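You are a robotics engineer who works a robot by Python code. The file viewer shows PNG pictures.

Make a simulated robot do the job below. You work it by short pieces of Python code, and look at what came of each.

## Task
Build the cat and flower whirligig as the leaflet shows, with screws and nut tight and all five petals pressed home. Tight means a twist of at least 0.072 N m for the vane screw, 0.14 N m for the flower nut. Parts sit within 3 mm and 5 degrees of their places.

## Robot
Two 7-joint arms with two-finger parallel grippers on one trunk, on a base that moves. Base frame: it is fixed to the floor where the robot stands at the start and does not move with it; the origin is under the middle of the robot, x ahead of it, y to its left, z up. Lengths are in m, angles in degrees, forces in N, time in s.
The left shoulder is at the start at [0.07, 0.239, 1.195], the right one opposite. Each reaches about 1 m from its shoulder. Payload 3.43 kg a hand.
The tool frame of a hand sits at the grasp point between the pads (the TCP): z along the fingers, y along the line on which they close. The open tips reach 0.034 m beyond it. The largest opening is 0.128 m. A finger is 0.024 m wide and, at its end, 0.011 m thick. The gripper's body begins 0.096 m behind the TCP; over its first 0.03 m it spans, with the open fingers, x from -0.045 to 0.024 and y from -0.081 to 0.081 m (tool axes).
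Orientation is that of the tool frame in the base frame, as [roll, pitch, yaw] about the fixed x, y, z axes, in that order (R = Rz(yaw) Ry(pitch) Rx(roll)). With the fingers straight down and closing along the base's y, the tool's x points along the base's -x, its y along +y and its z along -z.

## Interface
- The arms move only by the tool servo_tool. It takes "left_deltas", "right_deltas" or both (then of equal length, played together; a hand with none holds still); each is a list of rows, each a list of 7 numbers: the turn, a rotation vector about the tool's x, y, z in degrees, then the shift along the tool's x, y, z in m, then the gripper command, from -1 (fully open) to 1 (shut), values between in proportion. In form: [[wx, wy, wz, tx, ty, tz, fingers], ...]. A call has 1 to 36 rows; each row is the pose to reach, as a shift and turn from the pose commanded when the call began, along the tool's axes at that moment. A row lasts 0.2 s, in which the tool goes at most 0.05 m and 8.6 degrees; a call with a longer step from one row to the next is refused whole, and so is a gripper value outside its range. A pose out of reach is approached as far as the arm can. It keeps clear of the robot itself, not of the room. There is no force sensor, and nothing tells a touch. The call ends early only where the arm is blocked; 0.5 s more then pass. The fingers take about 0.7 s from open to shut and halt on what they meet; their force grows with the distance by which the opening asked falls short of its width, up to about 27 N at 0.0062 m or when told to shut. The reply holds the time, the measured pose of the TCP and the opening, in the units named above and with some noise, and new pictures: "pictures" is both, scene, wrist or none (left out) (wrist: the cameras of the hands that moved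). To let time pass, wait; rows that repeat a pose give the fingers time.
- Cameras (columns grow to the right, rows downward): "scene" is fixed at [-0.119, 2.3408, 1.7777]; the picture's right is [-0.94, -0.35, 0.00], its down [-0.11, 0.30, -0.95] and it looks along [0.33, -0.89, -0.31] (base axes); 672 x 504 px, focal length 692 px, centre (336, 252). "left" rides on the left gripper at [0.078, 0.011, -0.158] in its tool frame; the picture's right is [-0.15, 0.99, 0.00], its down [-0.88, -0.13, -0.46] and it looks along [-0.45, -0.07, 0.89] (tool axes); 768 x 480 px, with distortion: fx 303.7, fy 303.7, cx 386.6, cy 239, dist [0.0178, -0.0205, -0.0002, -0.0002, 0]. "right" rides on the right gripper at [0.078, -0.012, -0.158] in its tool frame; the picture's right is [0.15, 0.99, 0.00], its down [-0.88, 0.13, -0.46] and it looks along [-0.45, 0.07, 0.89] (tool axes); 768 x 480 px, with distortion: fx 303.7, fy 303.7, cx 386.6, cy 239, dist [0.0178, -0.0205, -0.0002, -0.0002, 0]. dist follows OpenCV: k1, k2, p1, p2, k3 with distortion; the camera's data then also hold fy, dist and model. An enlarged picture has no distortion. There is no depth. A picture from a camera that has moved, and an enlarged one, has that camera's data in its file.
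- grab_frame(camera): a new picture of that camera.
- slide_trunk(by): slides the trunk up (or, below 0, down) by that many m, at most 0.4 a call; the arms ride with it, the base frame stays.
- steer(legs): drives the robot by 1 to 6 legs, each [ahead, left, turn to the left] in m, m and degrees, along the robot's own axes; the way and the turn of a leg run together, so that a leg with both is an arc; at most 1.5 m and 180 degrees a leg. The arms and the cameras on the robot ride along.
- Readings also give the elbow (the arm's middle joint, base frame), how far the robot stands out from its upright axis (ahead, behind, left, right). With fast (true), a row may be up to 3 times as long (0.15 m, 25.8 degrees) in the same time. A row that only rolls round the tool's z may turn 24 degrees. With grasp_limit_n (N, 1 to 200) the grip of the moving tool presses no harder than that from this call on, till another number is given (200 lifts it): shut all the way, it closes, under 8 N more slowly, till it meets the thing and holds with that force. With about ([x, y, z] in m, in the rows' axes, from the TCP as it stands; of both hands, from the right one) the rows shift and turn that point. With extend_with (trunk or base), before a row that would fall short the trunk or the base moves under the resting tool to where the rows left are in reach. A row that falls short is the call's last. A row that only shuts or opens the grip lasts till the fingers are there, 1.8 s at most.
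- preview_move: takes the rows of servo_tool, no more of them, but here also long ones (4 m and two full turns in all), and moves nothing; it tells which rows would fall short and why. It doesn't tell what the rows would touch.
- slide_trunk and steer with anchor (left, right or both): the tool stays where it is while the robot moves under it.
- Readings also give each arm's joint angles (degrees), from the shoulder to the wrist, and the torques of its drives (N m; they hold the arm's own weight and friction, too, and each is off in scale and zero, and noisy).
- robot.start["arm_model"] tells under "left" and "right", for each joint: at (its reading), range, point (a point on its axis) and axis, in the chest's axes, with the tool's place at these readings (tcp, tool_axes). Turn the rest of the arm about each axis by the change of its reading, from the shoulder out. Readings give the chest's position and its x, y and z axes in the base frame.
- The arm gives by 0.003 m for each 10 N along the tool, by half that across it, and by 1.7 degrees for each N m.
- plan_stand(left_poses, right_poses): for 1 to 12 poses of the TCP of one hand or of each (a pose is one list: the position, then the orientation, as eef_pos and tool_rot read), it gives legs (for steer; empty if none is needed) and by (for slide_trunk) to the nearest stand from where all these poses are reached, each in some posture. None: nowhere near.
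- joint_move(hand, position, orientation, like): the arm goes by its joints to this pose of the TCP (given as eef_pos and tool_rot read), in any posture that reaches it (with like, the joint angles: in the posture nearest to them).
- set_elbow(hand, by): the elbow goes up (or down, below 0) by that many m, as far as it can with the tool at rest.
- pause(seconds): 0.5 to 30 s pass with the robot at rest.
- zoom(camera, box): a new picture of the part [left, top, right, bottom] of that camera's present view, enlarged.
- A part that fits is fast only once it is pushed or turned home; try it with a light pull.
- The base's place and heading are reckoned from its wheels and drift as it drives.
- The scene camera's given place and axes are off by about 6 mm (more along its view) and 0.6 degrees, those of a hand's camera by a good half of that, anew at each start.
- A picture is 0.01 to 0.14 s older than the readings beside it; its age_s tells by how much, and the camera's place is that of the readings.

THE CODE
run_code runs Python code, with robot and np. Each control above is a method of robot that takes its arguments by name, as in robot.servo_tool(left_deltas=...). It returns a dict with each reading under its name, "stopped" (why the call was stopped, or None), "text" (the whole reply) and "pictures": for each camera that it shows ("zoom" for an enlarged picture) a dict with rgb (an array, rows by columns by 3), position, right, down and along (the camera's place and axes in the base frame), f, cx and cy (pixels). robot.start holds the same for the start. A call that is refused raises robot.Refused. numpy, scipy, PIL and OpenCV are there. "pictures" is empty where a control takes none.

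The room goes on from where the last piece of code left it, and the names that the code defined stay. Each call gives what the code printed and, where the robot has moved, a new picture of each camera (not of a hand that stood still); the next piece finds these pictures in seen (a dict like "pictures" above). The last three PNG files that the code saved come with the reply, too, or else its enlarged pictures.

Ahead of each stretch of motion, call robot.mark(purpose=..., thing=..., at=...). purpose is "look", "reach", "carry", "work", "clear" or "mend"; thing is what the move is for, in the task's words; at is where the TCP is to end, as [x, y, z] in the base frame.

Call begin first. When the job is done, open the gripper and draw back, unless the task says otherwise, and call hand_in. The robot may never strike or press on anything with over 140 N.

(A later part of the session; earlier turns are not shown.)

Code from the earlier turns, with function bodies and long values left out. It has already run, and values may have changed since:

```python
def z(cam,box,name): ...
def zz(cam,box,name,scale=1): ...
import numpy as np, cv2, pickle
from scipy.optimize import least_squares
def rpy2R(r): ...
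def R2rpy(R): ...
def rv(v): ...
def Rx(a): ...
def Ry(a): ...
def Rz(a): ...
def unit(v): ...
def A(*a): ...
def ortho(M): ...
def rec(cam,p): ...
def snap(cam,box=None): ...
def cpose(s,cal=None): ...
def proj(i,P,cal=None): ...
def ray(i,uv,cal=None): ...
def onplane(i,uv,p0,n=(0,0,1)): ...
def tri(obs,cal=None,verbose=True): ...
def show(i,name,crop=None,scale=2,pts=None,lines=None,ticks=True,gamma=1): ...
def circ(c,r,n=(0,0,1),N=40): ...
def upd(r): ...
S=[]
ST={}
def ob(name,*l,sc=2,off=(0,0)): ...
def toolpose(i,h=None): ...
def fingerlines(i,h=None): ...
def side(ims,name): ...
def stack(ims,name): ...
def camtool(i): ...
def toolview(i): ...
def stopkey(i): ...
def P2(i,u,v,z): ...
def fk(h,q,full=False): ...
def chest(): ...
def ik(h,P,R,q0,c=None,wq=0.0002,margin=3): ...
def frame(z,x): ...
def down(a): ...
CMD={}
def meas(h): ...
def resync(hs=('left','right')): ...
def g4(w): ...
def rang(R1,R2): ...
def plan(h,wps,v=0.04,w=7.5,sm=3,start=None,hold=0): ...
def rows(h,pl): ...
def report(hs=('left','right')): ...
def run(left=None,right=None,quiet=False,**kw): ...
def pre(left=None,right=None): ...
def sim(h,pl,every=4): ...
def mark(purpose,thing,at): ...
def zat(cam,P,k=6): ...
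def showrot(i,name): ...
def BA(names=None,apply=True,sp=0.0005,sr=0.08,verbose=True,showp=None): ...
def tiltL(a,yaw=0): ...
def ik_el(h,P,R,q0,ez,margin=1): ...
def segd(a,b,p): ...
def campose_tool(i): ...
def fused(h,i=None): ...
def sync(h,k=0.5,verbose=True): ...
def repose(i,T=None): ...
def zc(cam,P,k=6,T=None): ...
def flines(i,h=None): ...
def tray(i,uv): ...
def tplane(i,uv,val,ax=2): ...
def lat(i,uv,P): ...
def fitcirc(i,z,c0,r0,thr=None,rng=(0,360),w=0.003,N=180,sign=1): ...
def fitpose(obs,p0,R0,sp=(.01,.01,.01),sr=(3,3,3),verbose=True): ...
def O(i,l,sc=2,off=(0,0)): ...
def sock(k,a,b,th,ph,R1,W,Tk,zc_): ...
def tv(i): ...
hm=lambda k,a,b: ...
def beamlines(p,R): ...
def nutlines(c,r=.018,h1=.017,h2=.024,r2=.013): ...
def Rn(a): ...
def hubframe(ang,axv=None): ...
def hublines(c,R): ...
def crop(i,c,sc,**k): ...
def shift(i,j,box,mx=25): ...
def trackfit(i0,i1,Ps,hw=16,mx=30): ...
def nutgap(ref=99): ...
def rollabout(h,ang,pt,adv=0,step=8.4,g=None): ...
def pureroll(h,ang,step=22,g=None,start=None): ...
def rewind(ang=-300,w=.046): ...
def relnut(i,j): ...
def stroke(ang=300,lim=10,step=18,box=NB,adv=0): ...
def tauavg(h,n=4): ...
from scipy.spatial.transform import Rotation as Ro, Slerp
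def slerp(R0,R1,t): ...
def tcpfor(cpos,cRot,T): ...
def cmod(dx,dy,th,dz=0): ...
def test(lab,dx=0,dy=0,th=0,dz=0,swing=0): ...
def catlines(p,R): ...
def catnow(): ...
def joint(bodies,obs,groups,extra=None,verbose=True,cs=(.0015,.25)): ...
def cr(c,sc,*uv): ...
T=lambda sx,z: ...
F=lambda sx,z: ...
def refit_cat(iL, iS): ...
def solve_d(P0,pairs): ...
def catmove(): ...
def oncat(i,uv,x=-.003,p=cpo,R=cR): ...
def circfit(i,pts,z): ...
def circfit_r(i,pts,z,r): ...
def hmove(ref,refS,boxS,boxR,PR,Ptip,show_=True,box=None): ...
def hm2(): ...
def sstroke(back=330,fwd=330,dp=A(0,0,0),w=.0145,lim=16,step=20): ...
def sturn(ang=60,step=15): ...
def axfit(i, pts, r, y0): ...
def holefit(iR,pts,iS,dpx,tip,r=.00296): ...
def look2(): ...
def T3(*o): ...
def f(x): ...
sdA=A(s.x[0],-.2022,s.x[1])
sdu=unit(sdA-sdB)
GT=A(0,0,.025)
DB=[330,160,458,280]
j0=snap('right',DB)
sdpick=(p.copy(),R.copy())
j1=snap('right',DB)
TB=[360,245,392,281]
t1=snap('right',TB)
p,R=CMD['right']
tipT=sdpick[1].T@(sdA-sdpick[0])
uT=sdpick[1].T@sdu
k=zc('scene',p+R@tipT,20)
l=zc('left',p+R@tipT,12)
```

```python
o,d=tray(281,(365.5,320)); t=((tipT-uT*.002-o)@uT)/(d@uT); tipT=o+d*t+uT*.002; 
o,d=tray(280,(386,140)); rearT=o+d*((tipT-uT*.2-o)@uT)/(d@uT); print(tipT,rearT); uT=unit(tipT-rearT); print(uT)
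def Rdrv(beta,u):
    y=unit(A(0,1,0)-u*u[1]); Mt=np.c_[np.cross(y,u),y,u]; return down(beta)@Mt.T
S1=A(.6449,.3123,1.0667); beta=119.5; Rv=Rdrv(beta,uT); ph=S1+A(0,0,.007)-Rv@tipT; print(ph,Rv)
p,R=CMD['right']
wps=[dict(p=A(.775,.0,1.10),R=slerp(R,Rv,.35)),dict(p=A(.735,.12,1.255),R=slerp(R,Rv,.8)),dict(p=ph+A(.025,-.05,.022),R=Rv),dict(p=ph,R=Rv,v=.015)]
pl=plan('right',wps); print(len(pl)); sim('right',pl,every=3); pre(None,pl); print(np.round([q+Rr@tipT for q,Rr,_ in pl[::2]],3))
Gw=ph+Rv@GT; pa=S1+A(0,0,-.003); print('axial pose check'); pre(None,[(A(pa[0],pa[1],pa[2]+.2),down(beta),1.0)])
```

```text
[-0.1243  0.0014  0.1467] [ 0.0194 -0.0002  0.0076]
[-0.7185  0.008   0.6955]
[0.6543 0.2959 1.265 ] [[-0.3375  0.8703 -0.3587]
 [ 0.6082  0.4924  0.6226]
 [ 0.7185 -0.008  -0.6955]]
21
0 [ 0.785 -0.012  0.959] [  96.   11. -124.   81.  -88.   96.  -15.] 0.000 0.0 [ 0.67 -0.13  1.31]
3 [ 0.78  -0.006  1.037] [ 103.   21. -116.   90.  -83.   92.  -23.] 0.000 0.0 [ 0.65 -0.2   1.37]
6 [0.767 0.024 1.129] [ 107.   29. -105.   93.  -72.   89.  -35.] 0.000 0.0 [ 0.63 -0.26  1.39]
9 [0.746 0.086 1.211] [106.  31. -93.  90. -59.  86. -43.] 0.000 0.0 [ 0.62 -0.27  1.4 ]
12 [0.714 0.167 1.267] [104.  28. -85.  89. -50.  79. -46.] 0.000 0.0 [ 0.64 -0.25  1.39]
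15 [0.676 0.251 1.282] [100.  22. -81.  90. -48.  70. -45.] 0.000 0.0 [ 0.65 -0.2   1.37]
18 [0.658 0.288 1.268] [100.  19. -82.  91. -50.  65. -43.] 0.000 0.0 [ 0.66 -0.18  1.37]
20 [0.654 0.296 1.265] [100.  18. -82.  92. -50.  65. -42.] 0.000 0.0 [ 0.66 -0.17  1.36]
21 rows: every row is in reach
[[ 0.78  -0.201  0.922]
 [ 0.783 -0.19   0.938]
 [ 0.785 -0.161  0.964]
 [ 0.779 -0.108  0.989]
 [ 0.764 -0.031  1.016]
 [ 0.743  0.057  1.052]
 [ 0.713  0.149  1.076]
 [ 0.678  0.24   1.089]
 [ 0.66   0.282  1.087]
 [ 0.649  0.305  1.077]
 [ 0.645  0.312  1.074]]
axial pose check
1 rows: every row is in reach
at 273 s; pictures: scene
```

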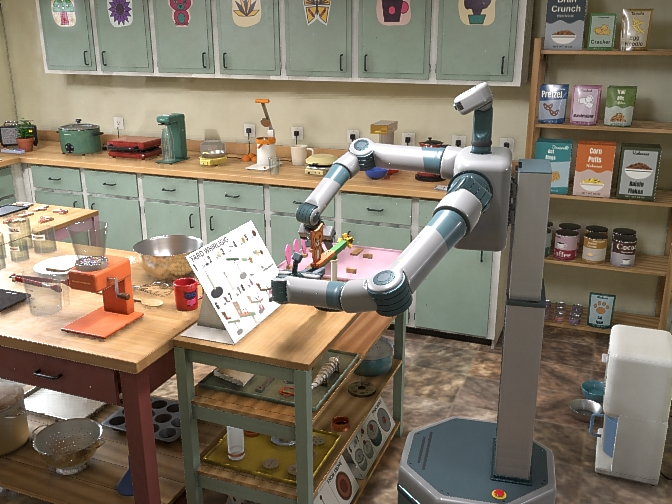

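```python
run(None,pl,quiet=True); report(['right']); sync('right',.5)
p,R=CMD['right']; tip=p+R@tipT; HZ=S1+A(0,0,.005)
TB=[352,247,400,277]
iR=snap('right',TB); repose(iR); iS=zc('scene',HZ,18); iL=zc('left',HZ,8)
side([crop(iR,(234,90,534,390),2,gamma=.7,pts=[tip,S1]),crop(iS,(236,150,436,350),3,pts=[tip,S1],gamma=.7),crop(iL,(284,140,484,340),3,pts=[tip,S1],gamma=.7)],'a.png'); print(iR,iS,iL,tip)
```

```text
R [0.6533 0.2964 1.2652] err mm [-1.   0.5  0.2] deg [-0.23 -0.26  0.06] gap 0.0325 
   q [100.1, 18.1, -82.7, 92.9, -50.8, 63.8, -41.6] tau [28.53, 0.02, 9.73, -1.73, 0.59, -0.53, 0.01]
sync right [-1.12  0.24 -0.61] [-0.19 -0.26  0.13]
284 285 286 [0.6448 0.3121 1.0733]
at 277 s; pictures: scene, right, a.png
```

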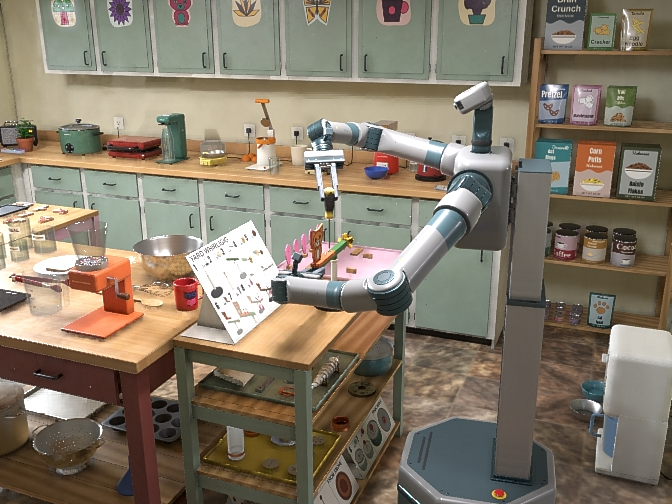

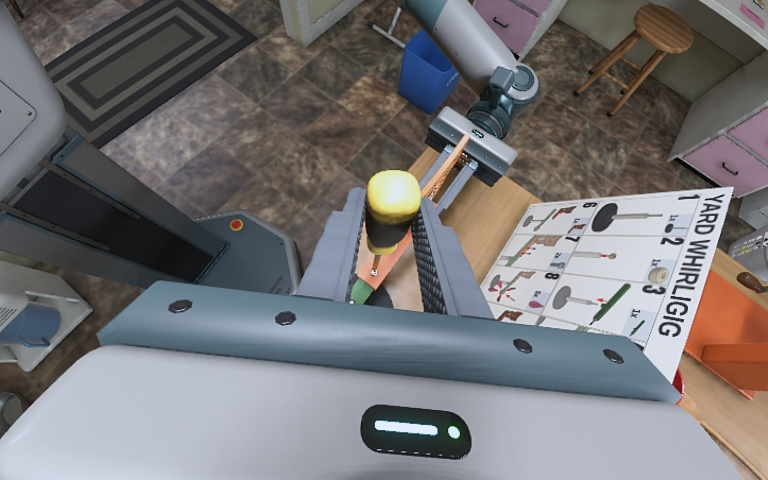

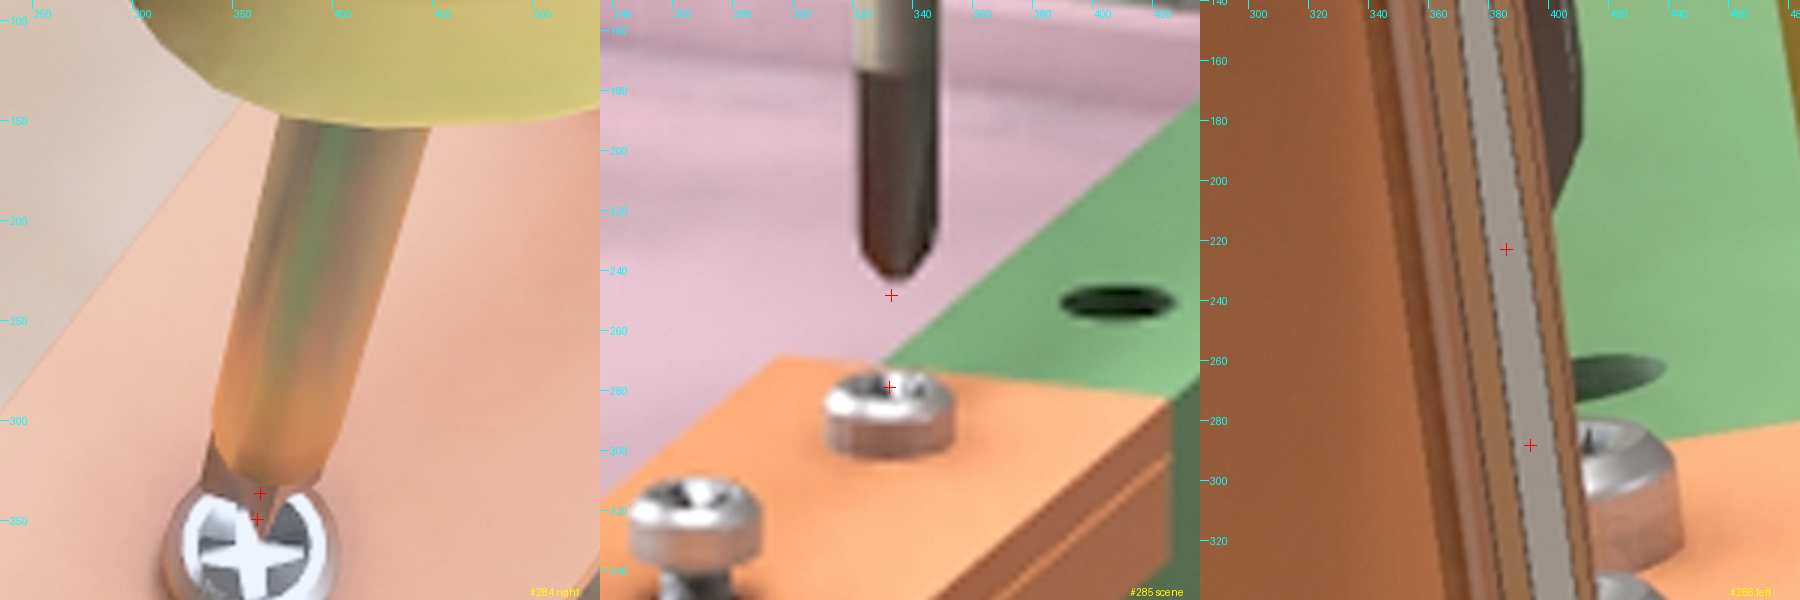

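```python
def bitfit(iR,bitR,scrR,iS,bitS,scrS,tip):
    def f(d):
        c=tip+d*1e-3; w=tip+A(0,0,.002)
        return np.r_[(proj(iR,c)-proj(iR,w)-(np.array(scrR)-bitR))/1.2,(proj(iS,c)-proj(iS,tip)-(np.array(scrS)-bitS))/.6]
    s=least_squares(f,A(0,0,-5.)); print('screw-tip mm',np.round(s.x,2),np.round(s.fun,1)); return s.x*1e-3
d=bitfit(284,(364.5,330),(361,361),285,(335,243.5),(332.3,279.3),tip)
p,R=CMD['right']; q=p+A(d[0],d[1],0)
run(None,[(q+A(0,0,z),R,1.0) for z in (-.001,-.003,-.005,d[2]+.001)],quiet=True); report(['right'])
def blook(name='a.png'):
    p,R=CMD['right']; tip=p+R@tipT
    iR=snap('right',TB); repose(iR); iS=zc('scene',HZ,18)
    side([crop(iR,(290,260,440,410),5,gamma=.7),crop(iS,(270,190,400,320),5.7,gamma=.7)],name); print(iR,iS,tip); return iR,iS,tip
iR,iS,tip=blook()
```

```text
screw-tip mm [ 0.83 -0.63 -8.05] [ 0.4  0.1  0.4 -0. ]
R [0.6541 0.2948 1.2575] err mm [-0.5 -0.6 -0.2] deg [-0.14 -0.13 -0.01] gap 0.0325 
   q [99.5, 18.4, -82.9, 93.3, -51.2, 63.4, -41.8] tau [29.01, 1.37, 9.78, -1.44, 0.64, -0.5, 0.04]
287 288 [0.6456 0.3115 1.0663]
at 278 s; pictures: scene, right, a.png
```

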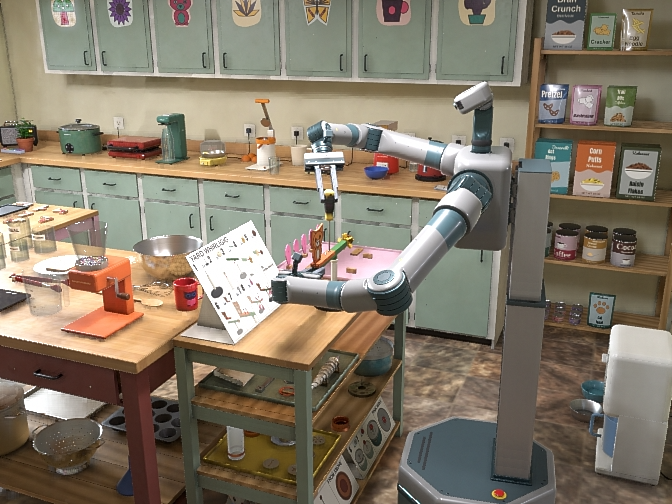

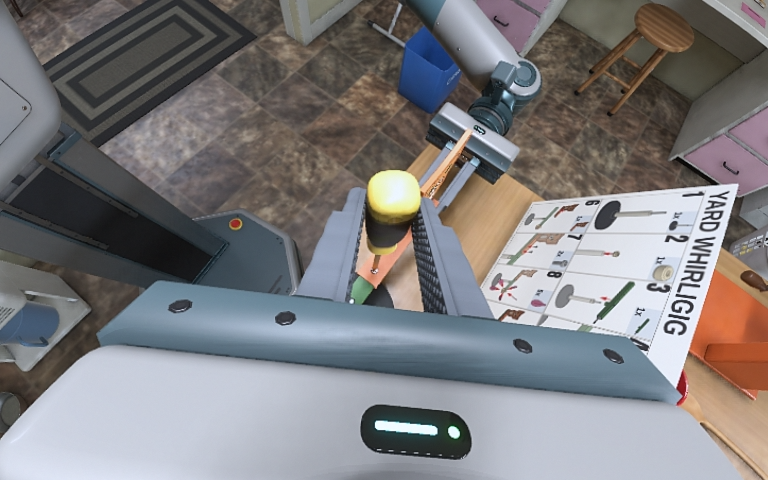

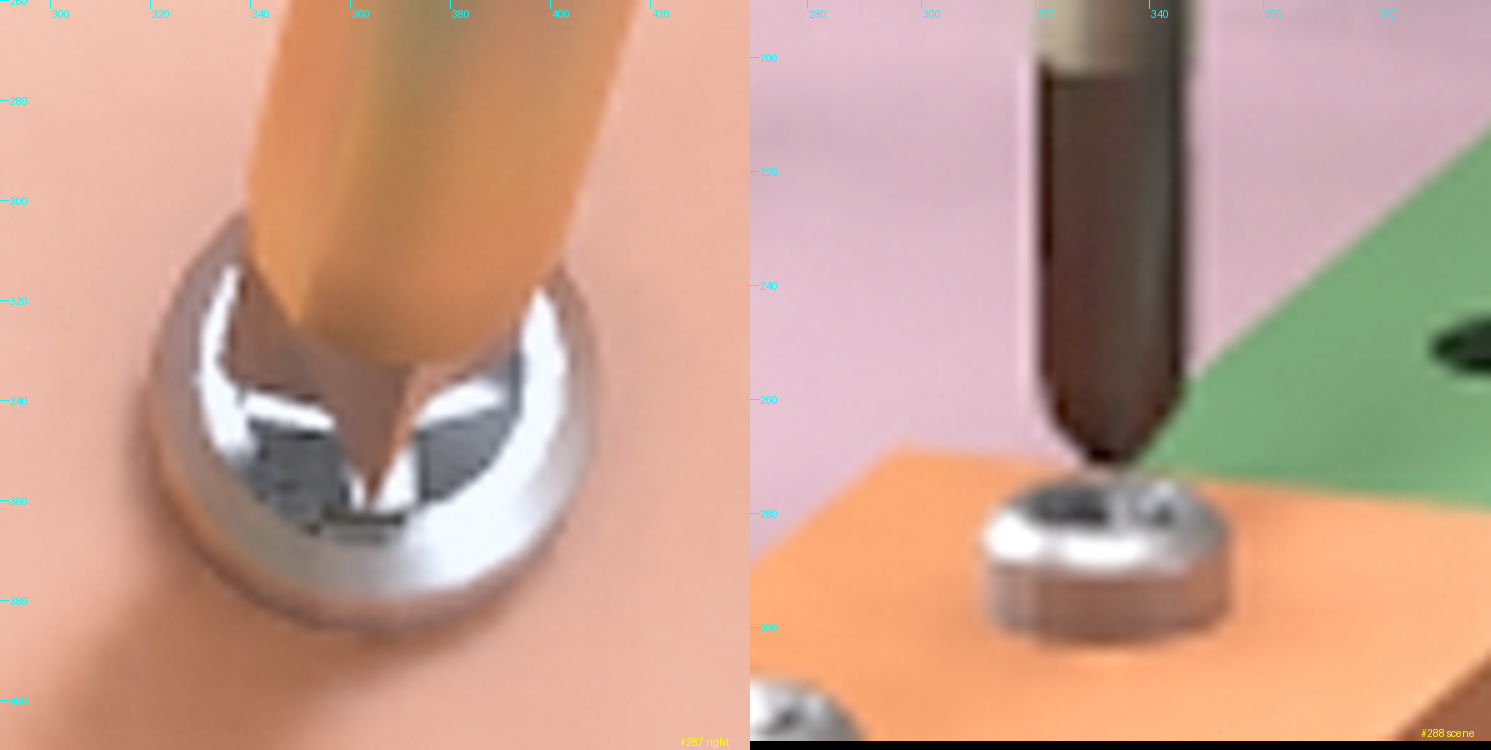

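```python
mark('work','vane screw',CMD['right'][0]+A(0,0,-.005))
p,R=CMD['right']
run(None,[(p+A(0,0,-z),R,1.0) for z in (.0015,.003,.0043,.0053)],quiet=True); report(['right'])
iR,iS,tip=blook(); print(shift(288,iS,(312,185,352,215),mx=40), shift(288,iS,(300,290,365,306)))
```

```text
R [0.6525 0.2953 1.2536] err mm [-2.1 -0.1  1.2] deg [ 0.31 -0.11 -0.02] gap 0.0325 
   q [99.1, 18.5, -83.0, 93.6, -51.6, 63.0, -41.9] tau [27.66, 0.24, 8.22, -0.7, 0.32, 0.1, 0.07]
289 290 [0.6456 0.3115 1.061 ]
(array([-0.7728, 20.7314]), 0.99) (array([0.3523, 0.2355]), 0.99)
at 280 s; pictures: scene, right, a.png
```

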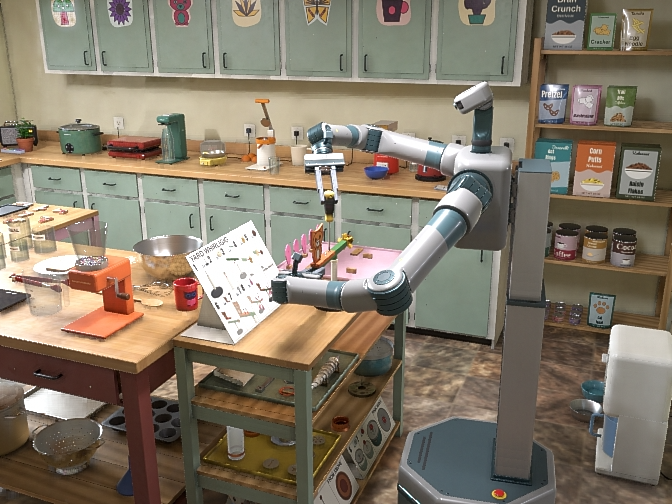

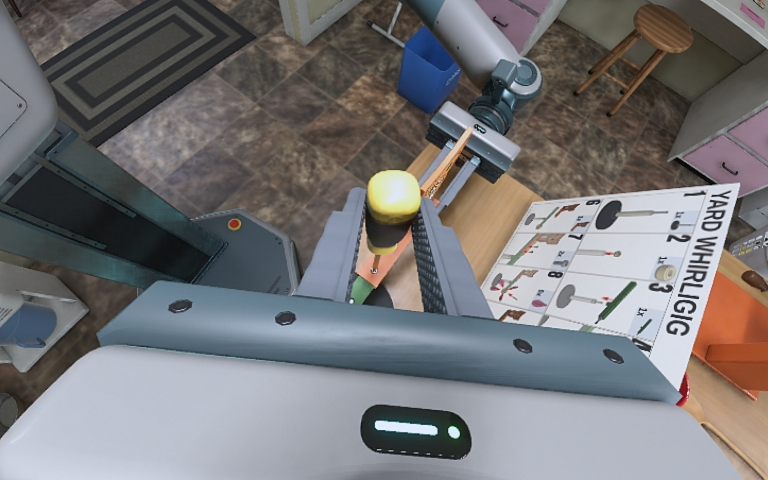

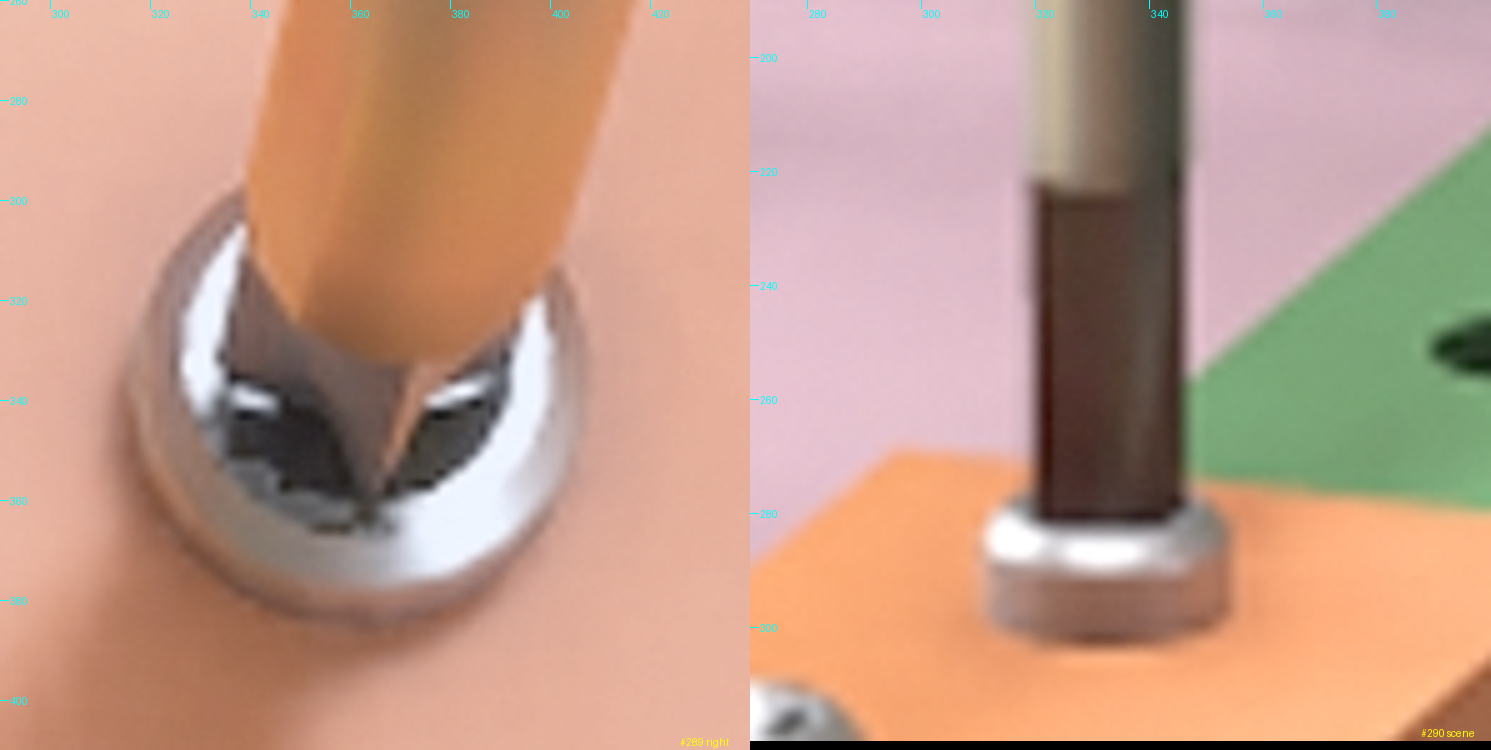

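```python
def pivotrows(ang,G,creep=.003,n=8):
    p,R=CMD['right']; c=p+R@G; out=[]
    for k in range(1,n+1):
        Rk=R@Ry(ang*k/n); out.append((c+A(0,0,-creep*k/n)-Rk@G,Rk,1.0))
    return out
G0=A(0,0,tipT[2]-uT[2]*tipT[0]/uT[0]); a0=-np.degrees(np.arctan2(-uT[0],uT[2])); print(G0,a0)
rows_=pivotrows(a0,G0); print(rows_[-1]); pre(None,rows_)
p,R=CMD['right']
run(None,[(p,R,1.0)]+rows_,quiet=True,grasp_limit_n=8); report(['right'])
i=snap('right'); iS=zc('scene',HZ,18); k=zc('scene',A(.645,.312,1.17),6); j=snap('right',[340,140,450,250])
print(shift(290,iS,(312,205,352,235),mx=40),i,iS,k,j)
side([crop(j,(150,0,620,480),1.5,gamma=.7),crop(iS,(270,190,400,320),5,gamma=.7),crop(k,(236,0,436,504),1.45)],'a.png')
```

```text
[0.     0.     0.0264] -45.93243244778535
(array([0.6453, 0.3119, 1.2574]), array([[-0.4934,  0.8698, -0.0047],
       [ 0.8698,  0.4934, -0.0056],
       [-0.0025, -0.0068, -1.    ]]), 1.0)
8 rows: every row is in reach
R [0.644  0.3129 1.26  ] err mm [-1.3  1.   2.6] deg [ 0.13 -0.14  0.23] gap 0.0317 
   q [120.4, -2.6, -97.5, 82.4, -58.6, 86.1, -31.9] tau [24.54, 5.08, 5.94, -3.62, 0.04, 0.71, 0.15]
(array([-0.1486,  0.0841]), 0.99) 291 292 293 294
at 282 s; pictures: scene, right, a.png
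```

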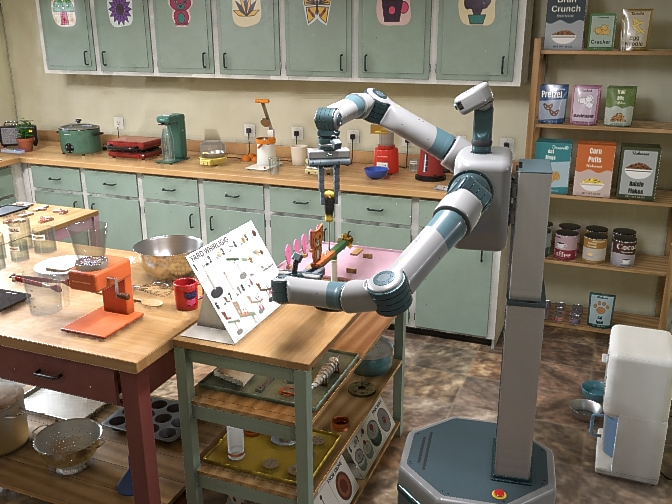

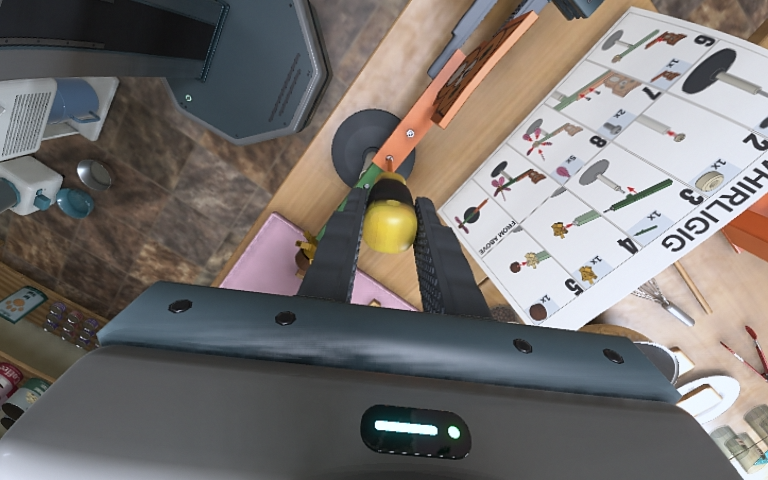

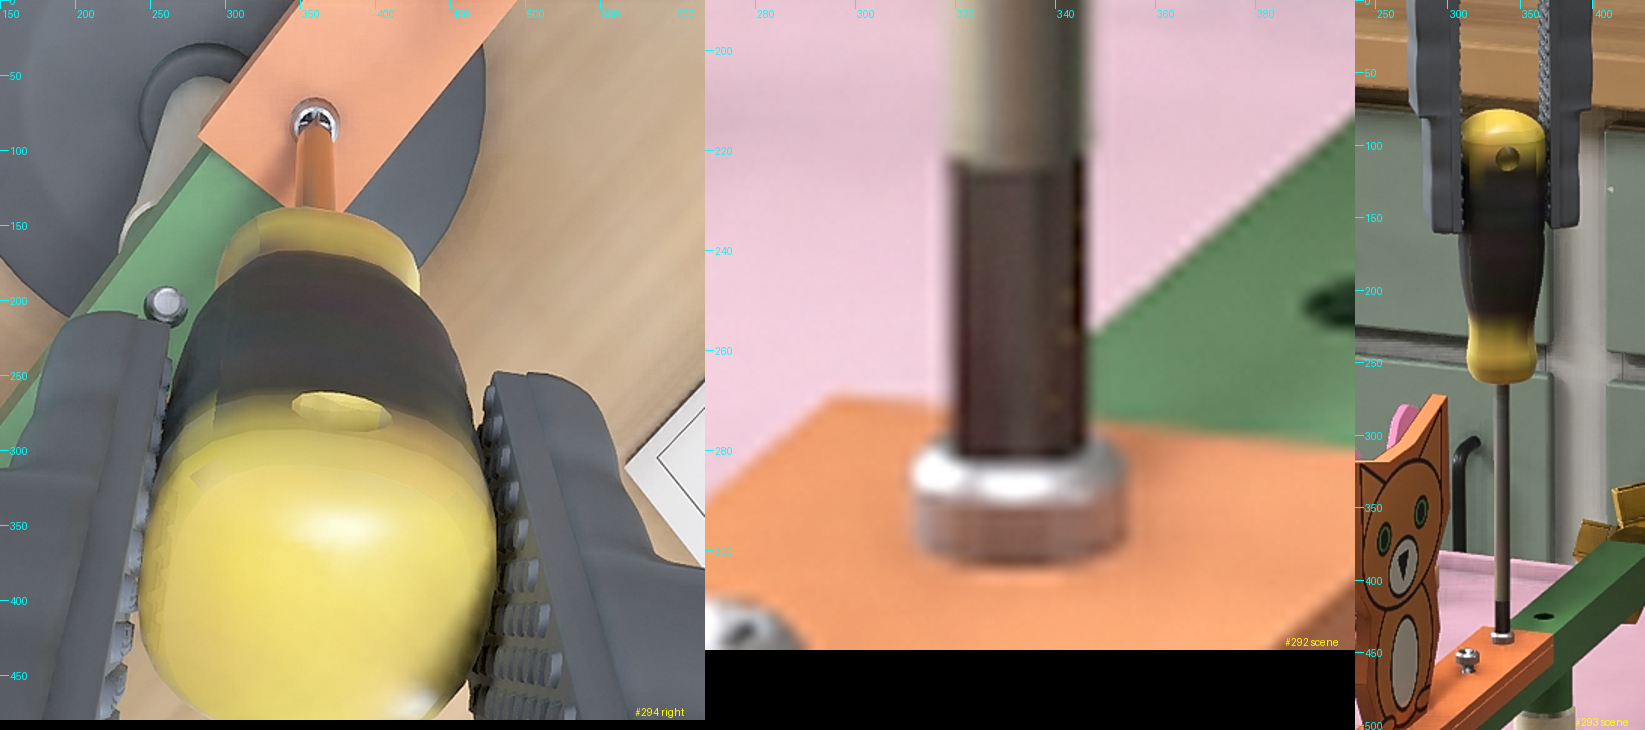

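```python
TB=[366,143,414,173]
t=snap('right',TB); repose(t); show(t,'a.png',crop=(284,140,484,340),scale=4,gamma=.7); print(t)
print(tplane(294,(359,81),.1933), tplane(294,(362,425),-.003))
print(ST['right_joint torques'], ST['left_joint torques'],ST["right joints allow a turn about the tool's z of"])
```

```text
295
[-0.0006  0.0007  0.1933] [-0.003   0.0006 -0.003 ]
[24.54, 5.08, 5.94, -3.62, 0.04, 0.71, 0.15] [16.46, 10.99, 6.23, 3.7, 1.12, -0.04, 0.32] [190.0, -140.0]
at 282 s; pictures: a.png
```

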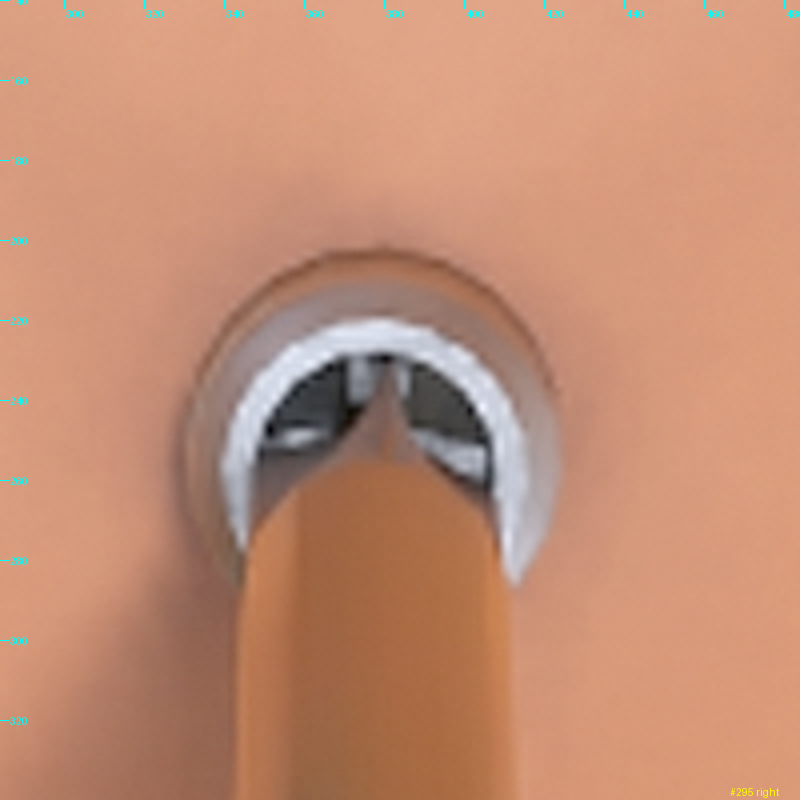

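```python
def twist(n=5):
    T=[];L=[]
    for _ in range(n):
        r=robot.pause(seconds=0.5); T.append(r['right_joint torques'][6])
    e=r['right_tool_rot']; Rm=rpy2R(e); return np.round(np.mean(T+[ST['right_joint torques'][6]]),3),np.round(Ro.from_matrix(CMD['right'][1].T@Rm).as_rotvec(degrees=True),2)
p,R=CMD['right']; p=p+A(0,0,-.001)
run(None,[(p,R,1.0)]*2,quiet=True,grasp_limit_n=200); report(['right']); a=snap('right',TB); h0=snap('right',[340,140,450,250])
run(None,pureroll('right',18,6),quiet=True); report(['right']); print(twist(4)); b=snap('right',TB); h1=snap('right',[340,140,450,250]); iS=zc('scene',HZ,18)
print('handle in hand',shift(h0,h1,(330,250,430,300)),'bit height',shift(290,iS,(312,205,352,235),mx=40))
side([crop(i,(304,180,464,340),4,gamma=.7) for i in (a,b)],'a.png'); print(a,b)
```

```text
R [0.6429 0.3121 1.2591] err mm [-2.4  0.2  2.7] deg [ 0.27 -0.18 -0.07] gap 0.0315 
   q [120.5, -2.5, -97.5, 82.6, -58.7, 86.0, -31.6] tau [23.42, 5.25, 5.15, -3.43, 0.14, 0.65, 0.21]
R [0.6427 0.3121 1.2591] err mm [-2.6  0.2  2.7] deg [ 0.34 -0.36  0.93] gap 0.0314 
   q [122.2, -2.7, -99.8, 82.8, -56.7, 84.1, -15.5] tau [24.86, 4.85, 5.0, -3.45, 0.19, 0.49, 0.3]
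(np.float64(0.316), array([-0.33,  0.16, -0.73]))
handle in hand (array([-0.0199,  0.0212]), 1.0) bit height (array([-0.4456, -0.369 ]), 0.96)
296 298
at 286 s; pictures: scene, right, a.png
```

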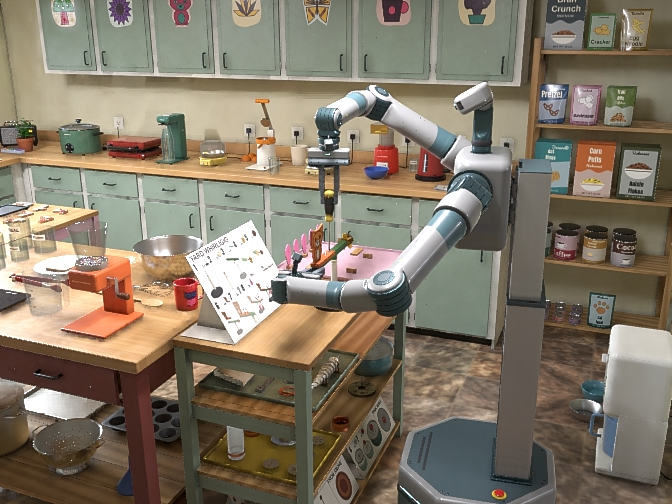

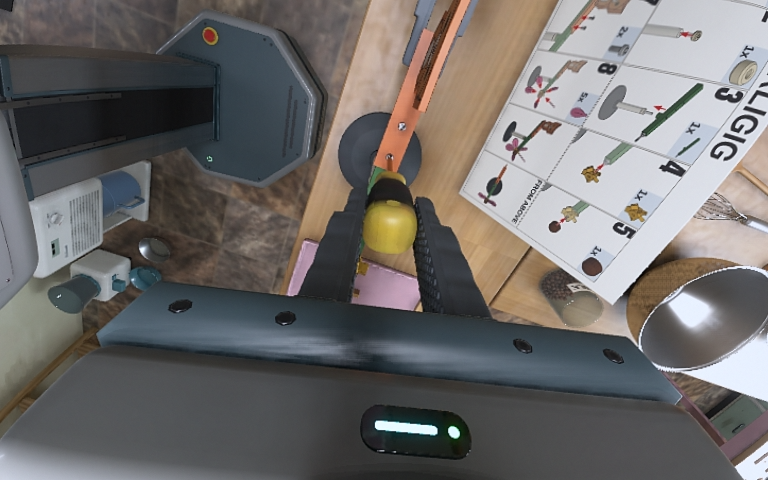

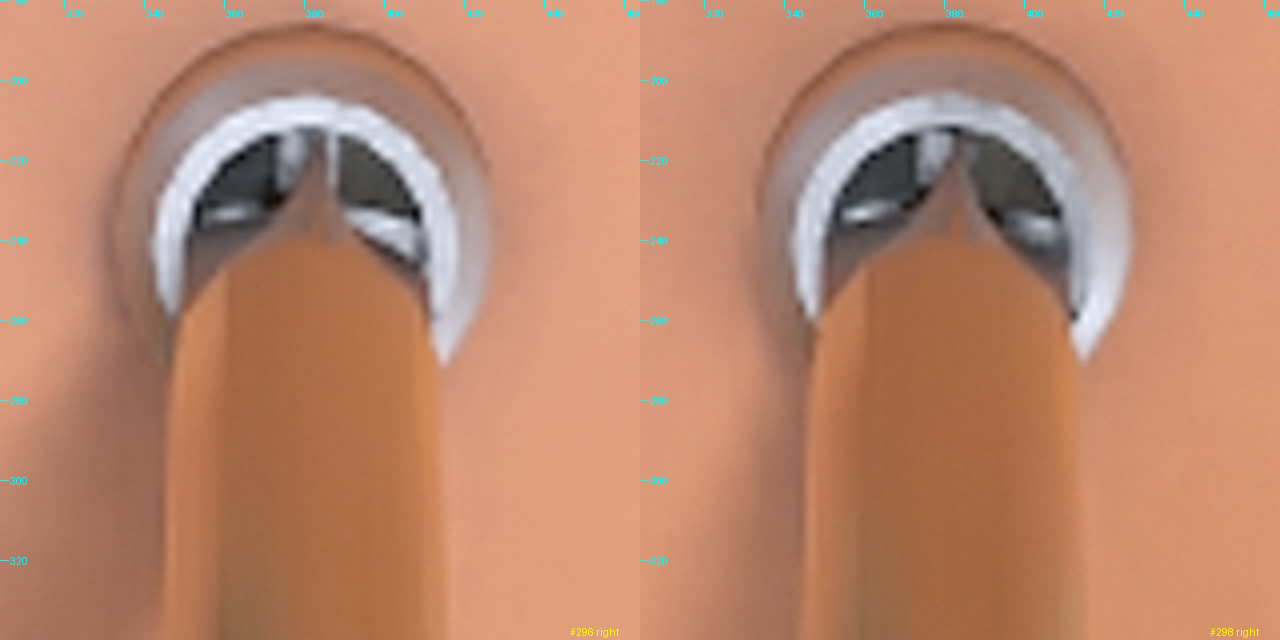

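```python
p,R=CMD['right']; R0_=R@Rz(-2)
tipA=A(-.0005,.0005,.1962)   # tip in the tool frame
S2=A(.6448,.3490,1.0705); Rs=down(230); hov=S2+A(0,0,.005)-Rs@tipA
mark('carry','screwdriver',hov)
up=A(p[0],p[1],hov[2]+.001)
pl=[(p+A(0,0,.002),R0_,1.0),(p+A(0,0,.007),R0_,1.0)]+plan('right',[dict(p=up,R=R0_@Rz(-8),v=.008),dict(p=hov,R=Rs)],start=(p+A(0,0,.007),R0_,1.0),w=8.4); print(len(pl)); pre(None,pl)
run(None,pl,quiet=True); report(['right']); sync('right',.5); print(ST["right joints allow a turn about the tool's z of"])
HZ=S2+A(0,0,.003)
def blook(name='a.png'):
    p,R=CMD['right']; tip=p+R@tipA
    iR=snap('right',TB); repose(iR); iS=zc('scene',HZ,18)
    side([crop(iR,(304,150,464,310),4.5,gamma=.7),crop(iS,(270,180,400,320),5.1,gamma=.7)],name); print(iR,iS,tip); return iR,iS,tip
iR,iS,tip=blook(); k=zc('scene',A(0.645,0.33,1.07),14); show(k,'b.png',scale=1.5)
```

```text
21
21 rows: every row is in reach
R [0.6442 0.348  1.2715] err mm [-0.7 -0.3 -0.2] deg [-0.01  0.14 -0.1 ] gap 0.0314 
   q [111.2, -7.6, -83.2, 75.0, -70.6, 98.7, -138.5] tau [27.58, 4.46, 8.14, -2.24, 0.18, 0.41, 0.0]
sync right [-1.24 -0.63 -0.07] [-0.05  0.1  -0.06]
[280.0, -30.0]
301 302 [0.644  0.3486 1.0755]
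at 290 s; pictures: scene, right, a.png, b.png
```

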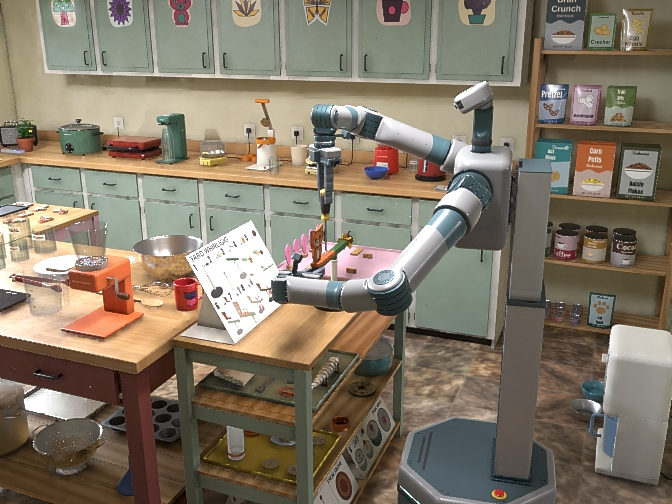

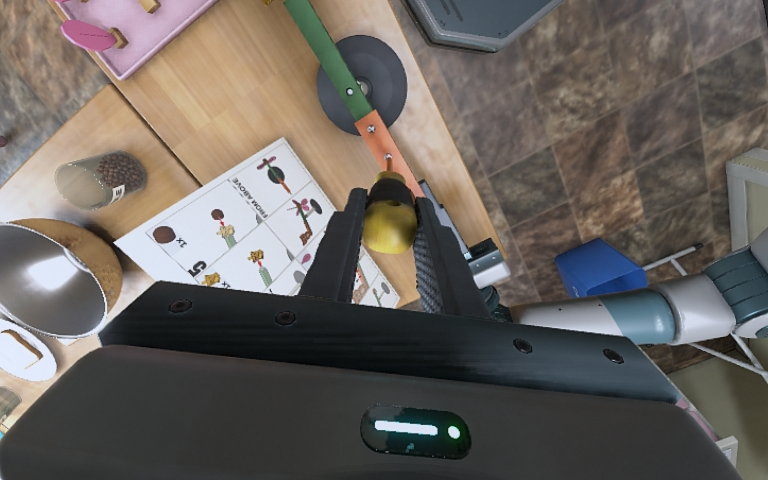

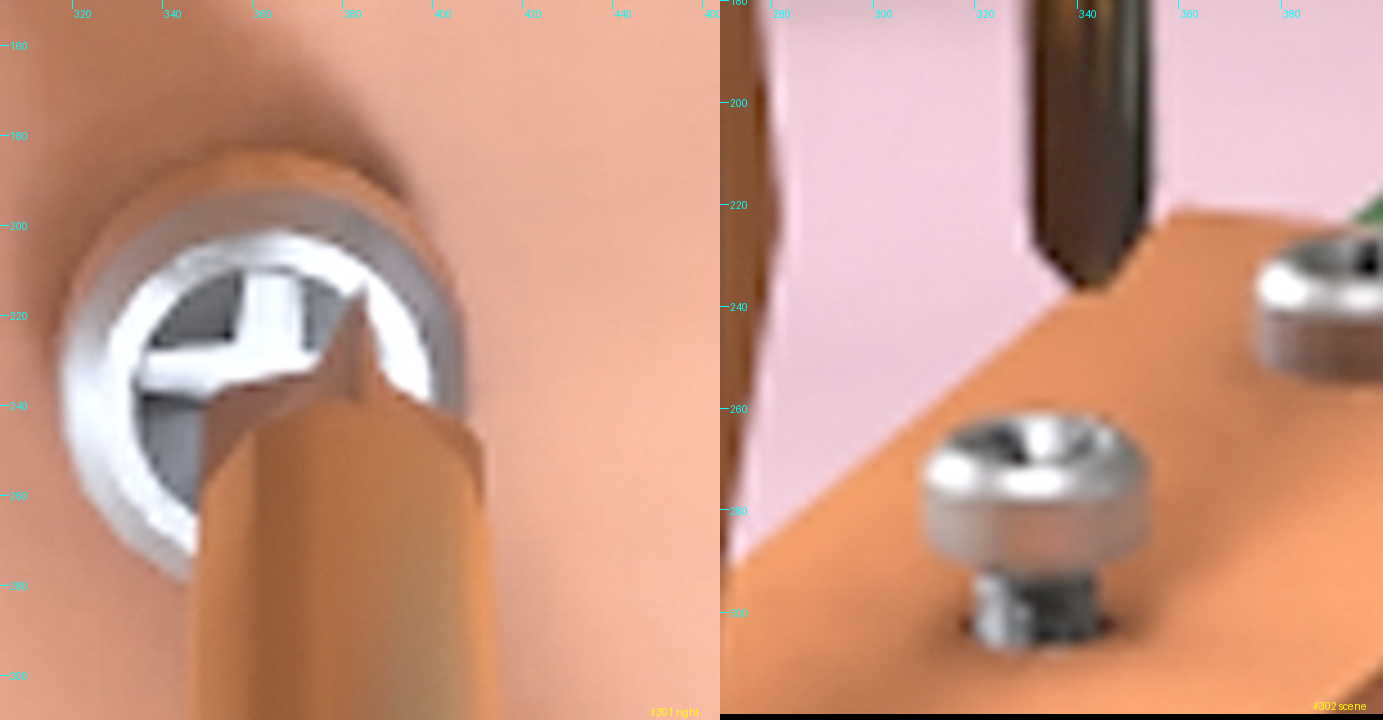

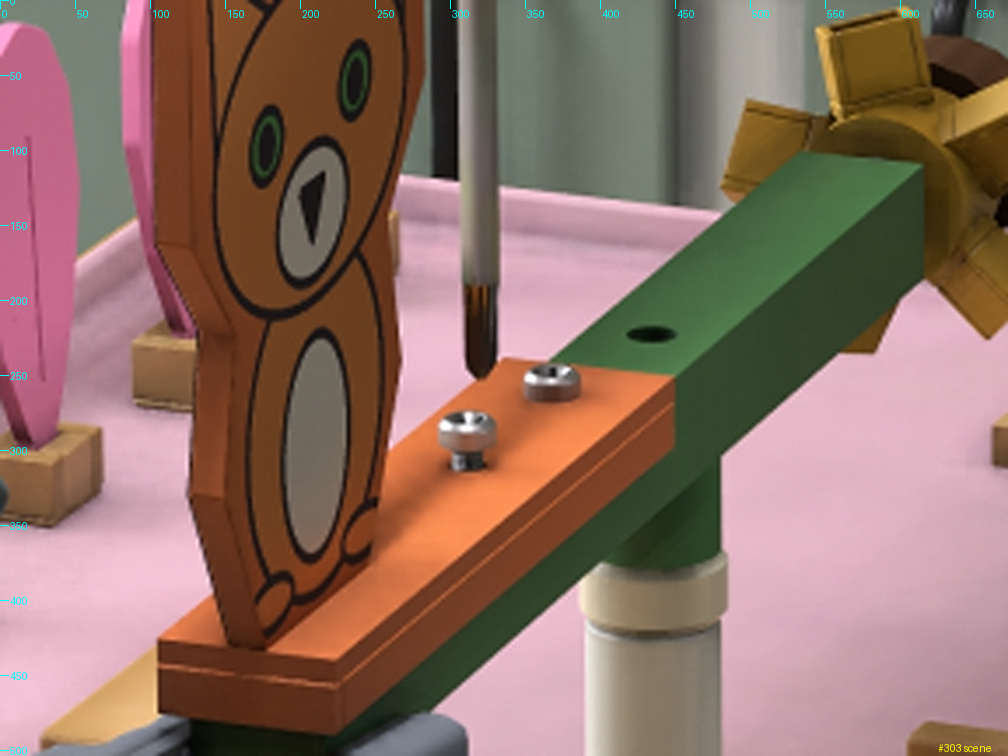

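```python
d=bitfit(301,(380,243),(363,238),302,(343,237.5),(331.7,267),tip)
p,R=CMD['right']; R=R@Rz(-4); q=p+A(d[0],d[1],0)
run(None,[(p+A(d[0]*.6,d[1]*.6,-.001),R,1.0)]+[(q+A(0,0,z),R,1.0) for z in (-.003,d[2]+.001)],quiet=True); report(['right'])
iR,iS,tip=blook()
```

```text
screw-tip mm [ 2.22  0.36 -6.47] [-0.7  0.9  1.2  0.2]
R [0.6455 0.3479 1.2668] err mm [-1.  -0.4  0.6] deg [-0.03 -0.13 -0.07] gap 0.0314 
   q [110.5, -7.7, -83.2, 75.0, -71.4, 98.8, -142.6] tau [26.51, 4.67, 8.52, -2.42, 0.14, 0.32, 0.11]
304 305 [0.6462 0.349  1.07  ]
at 291 s; pictures: scene, right, a.png
```

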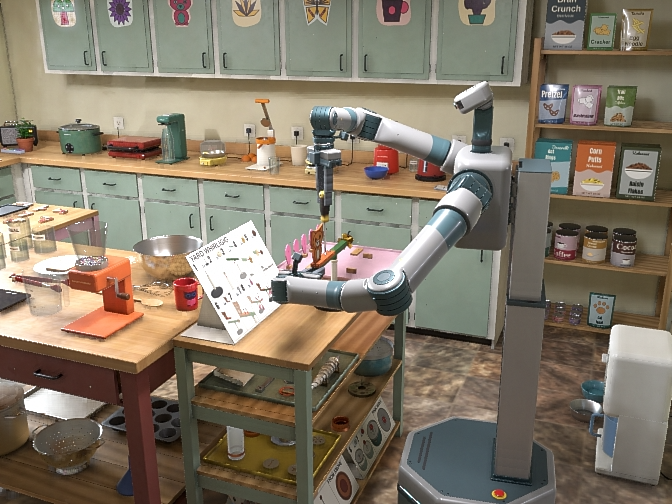

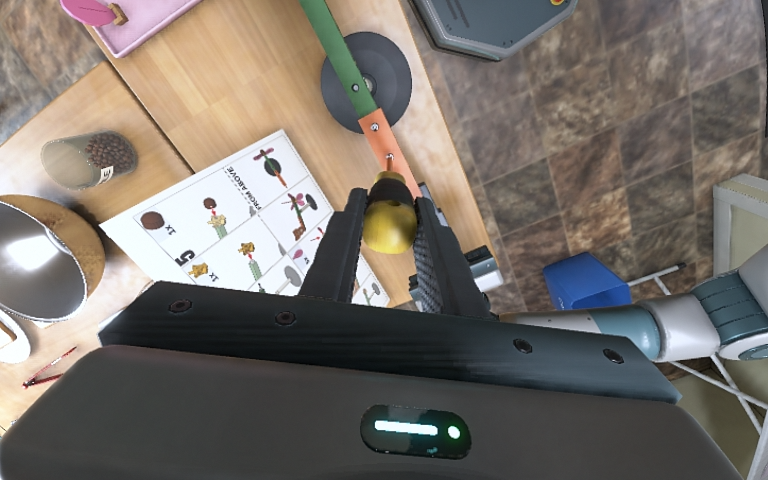

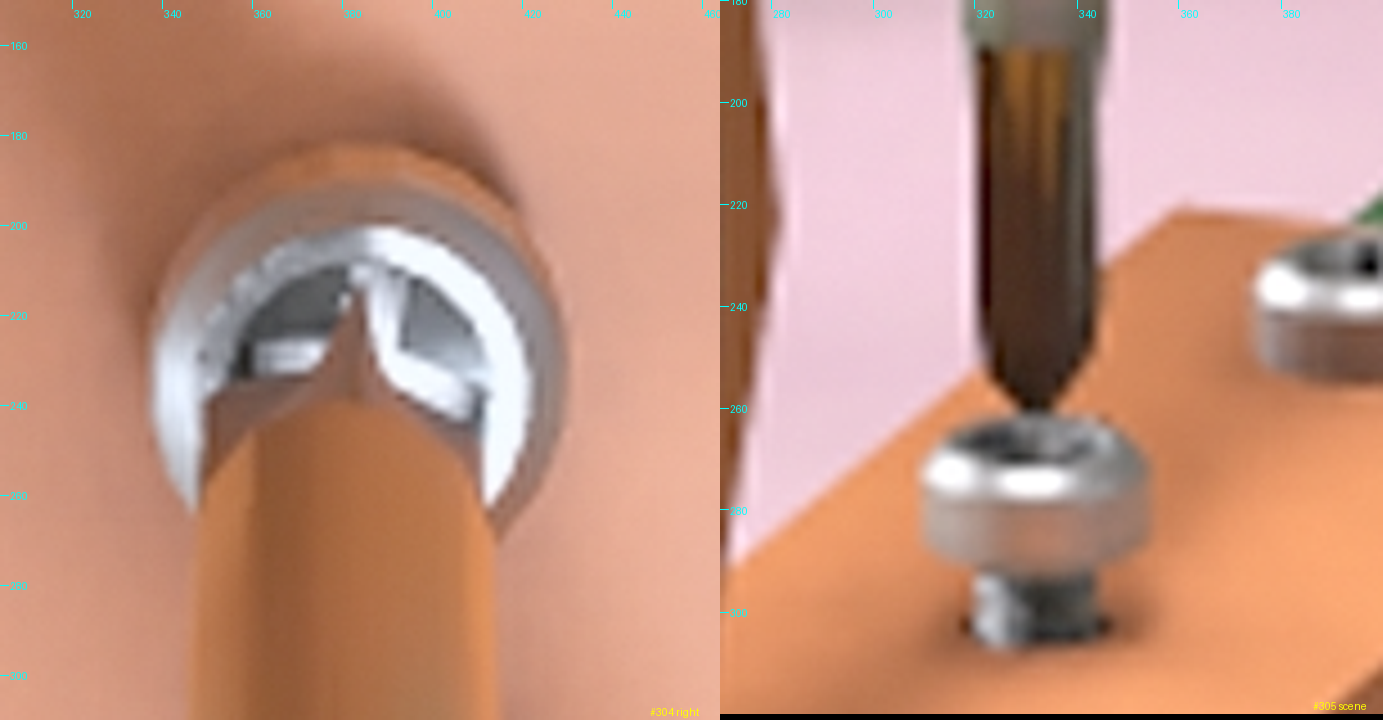

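```python
e=tplane(304,(380,243),.1937); print(e); e[2]=0
p,R=CMD['right']; eng=dict(p=p.copy(),R=R.copy())   # pose with the tip 1.3 mm above the head
mark('work','vane screw',p+A(0,0,-.0064))
ce=R@e*.7
run(None,[(p+A(0,0,-.002),R,1.0),(p+A(0,0,-.0042),R,1.0),(p+ce+A(0,0,-.0064),R,1.0)],quiet=True); report(['right'])
a=snap('right',TB); sa=zc('scene',HZ,18); h0=snap('right',[340,140,450,250])
print('bit down mm',shift(305,sa,(312,170,352,200),mx=40)[0][1]/4.6)
side([crop(a,(304,150,464,310),4.5,gamma=.7),crop(sa,(270,180,400,320),5.1,gamma=.7)],'a.png')
```

```text
[-0.0003  0.0011  0.1937]
R [0.6456 0.3486 1.2623] err mm [-0.4 -0.4  2.5] deg [ 0.11 -0.11 -0.07] gap 0.0314 
   q [110.1, -7.6, -83.3, 75.5, -71.7, 98.4, -142.3] tau [25.77, 3.96, 5.59, -2.11, 0.1, 0.44, 0.01]
bit down mm 4.684505698311589
at 292 s; pictures: scene, right, a.png
```

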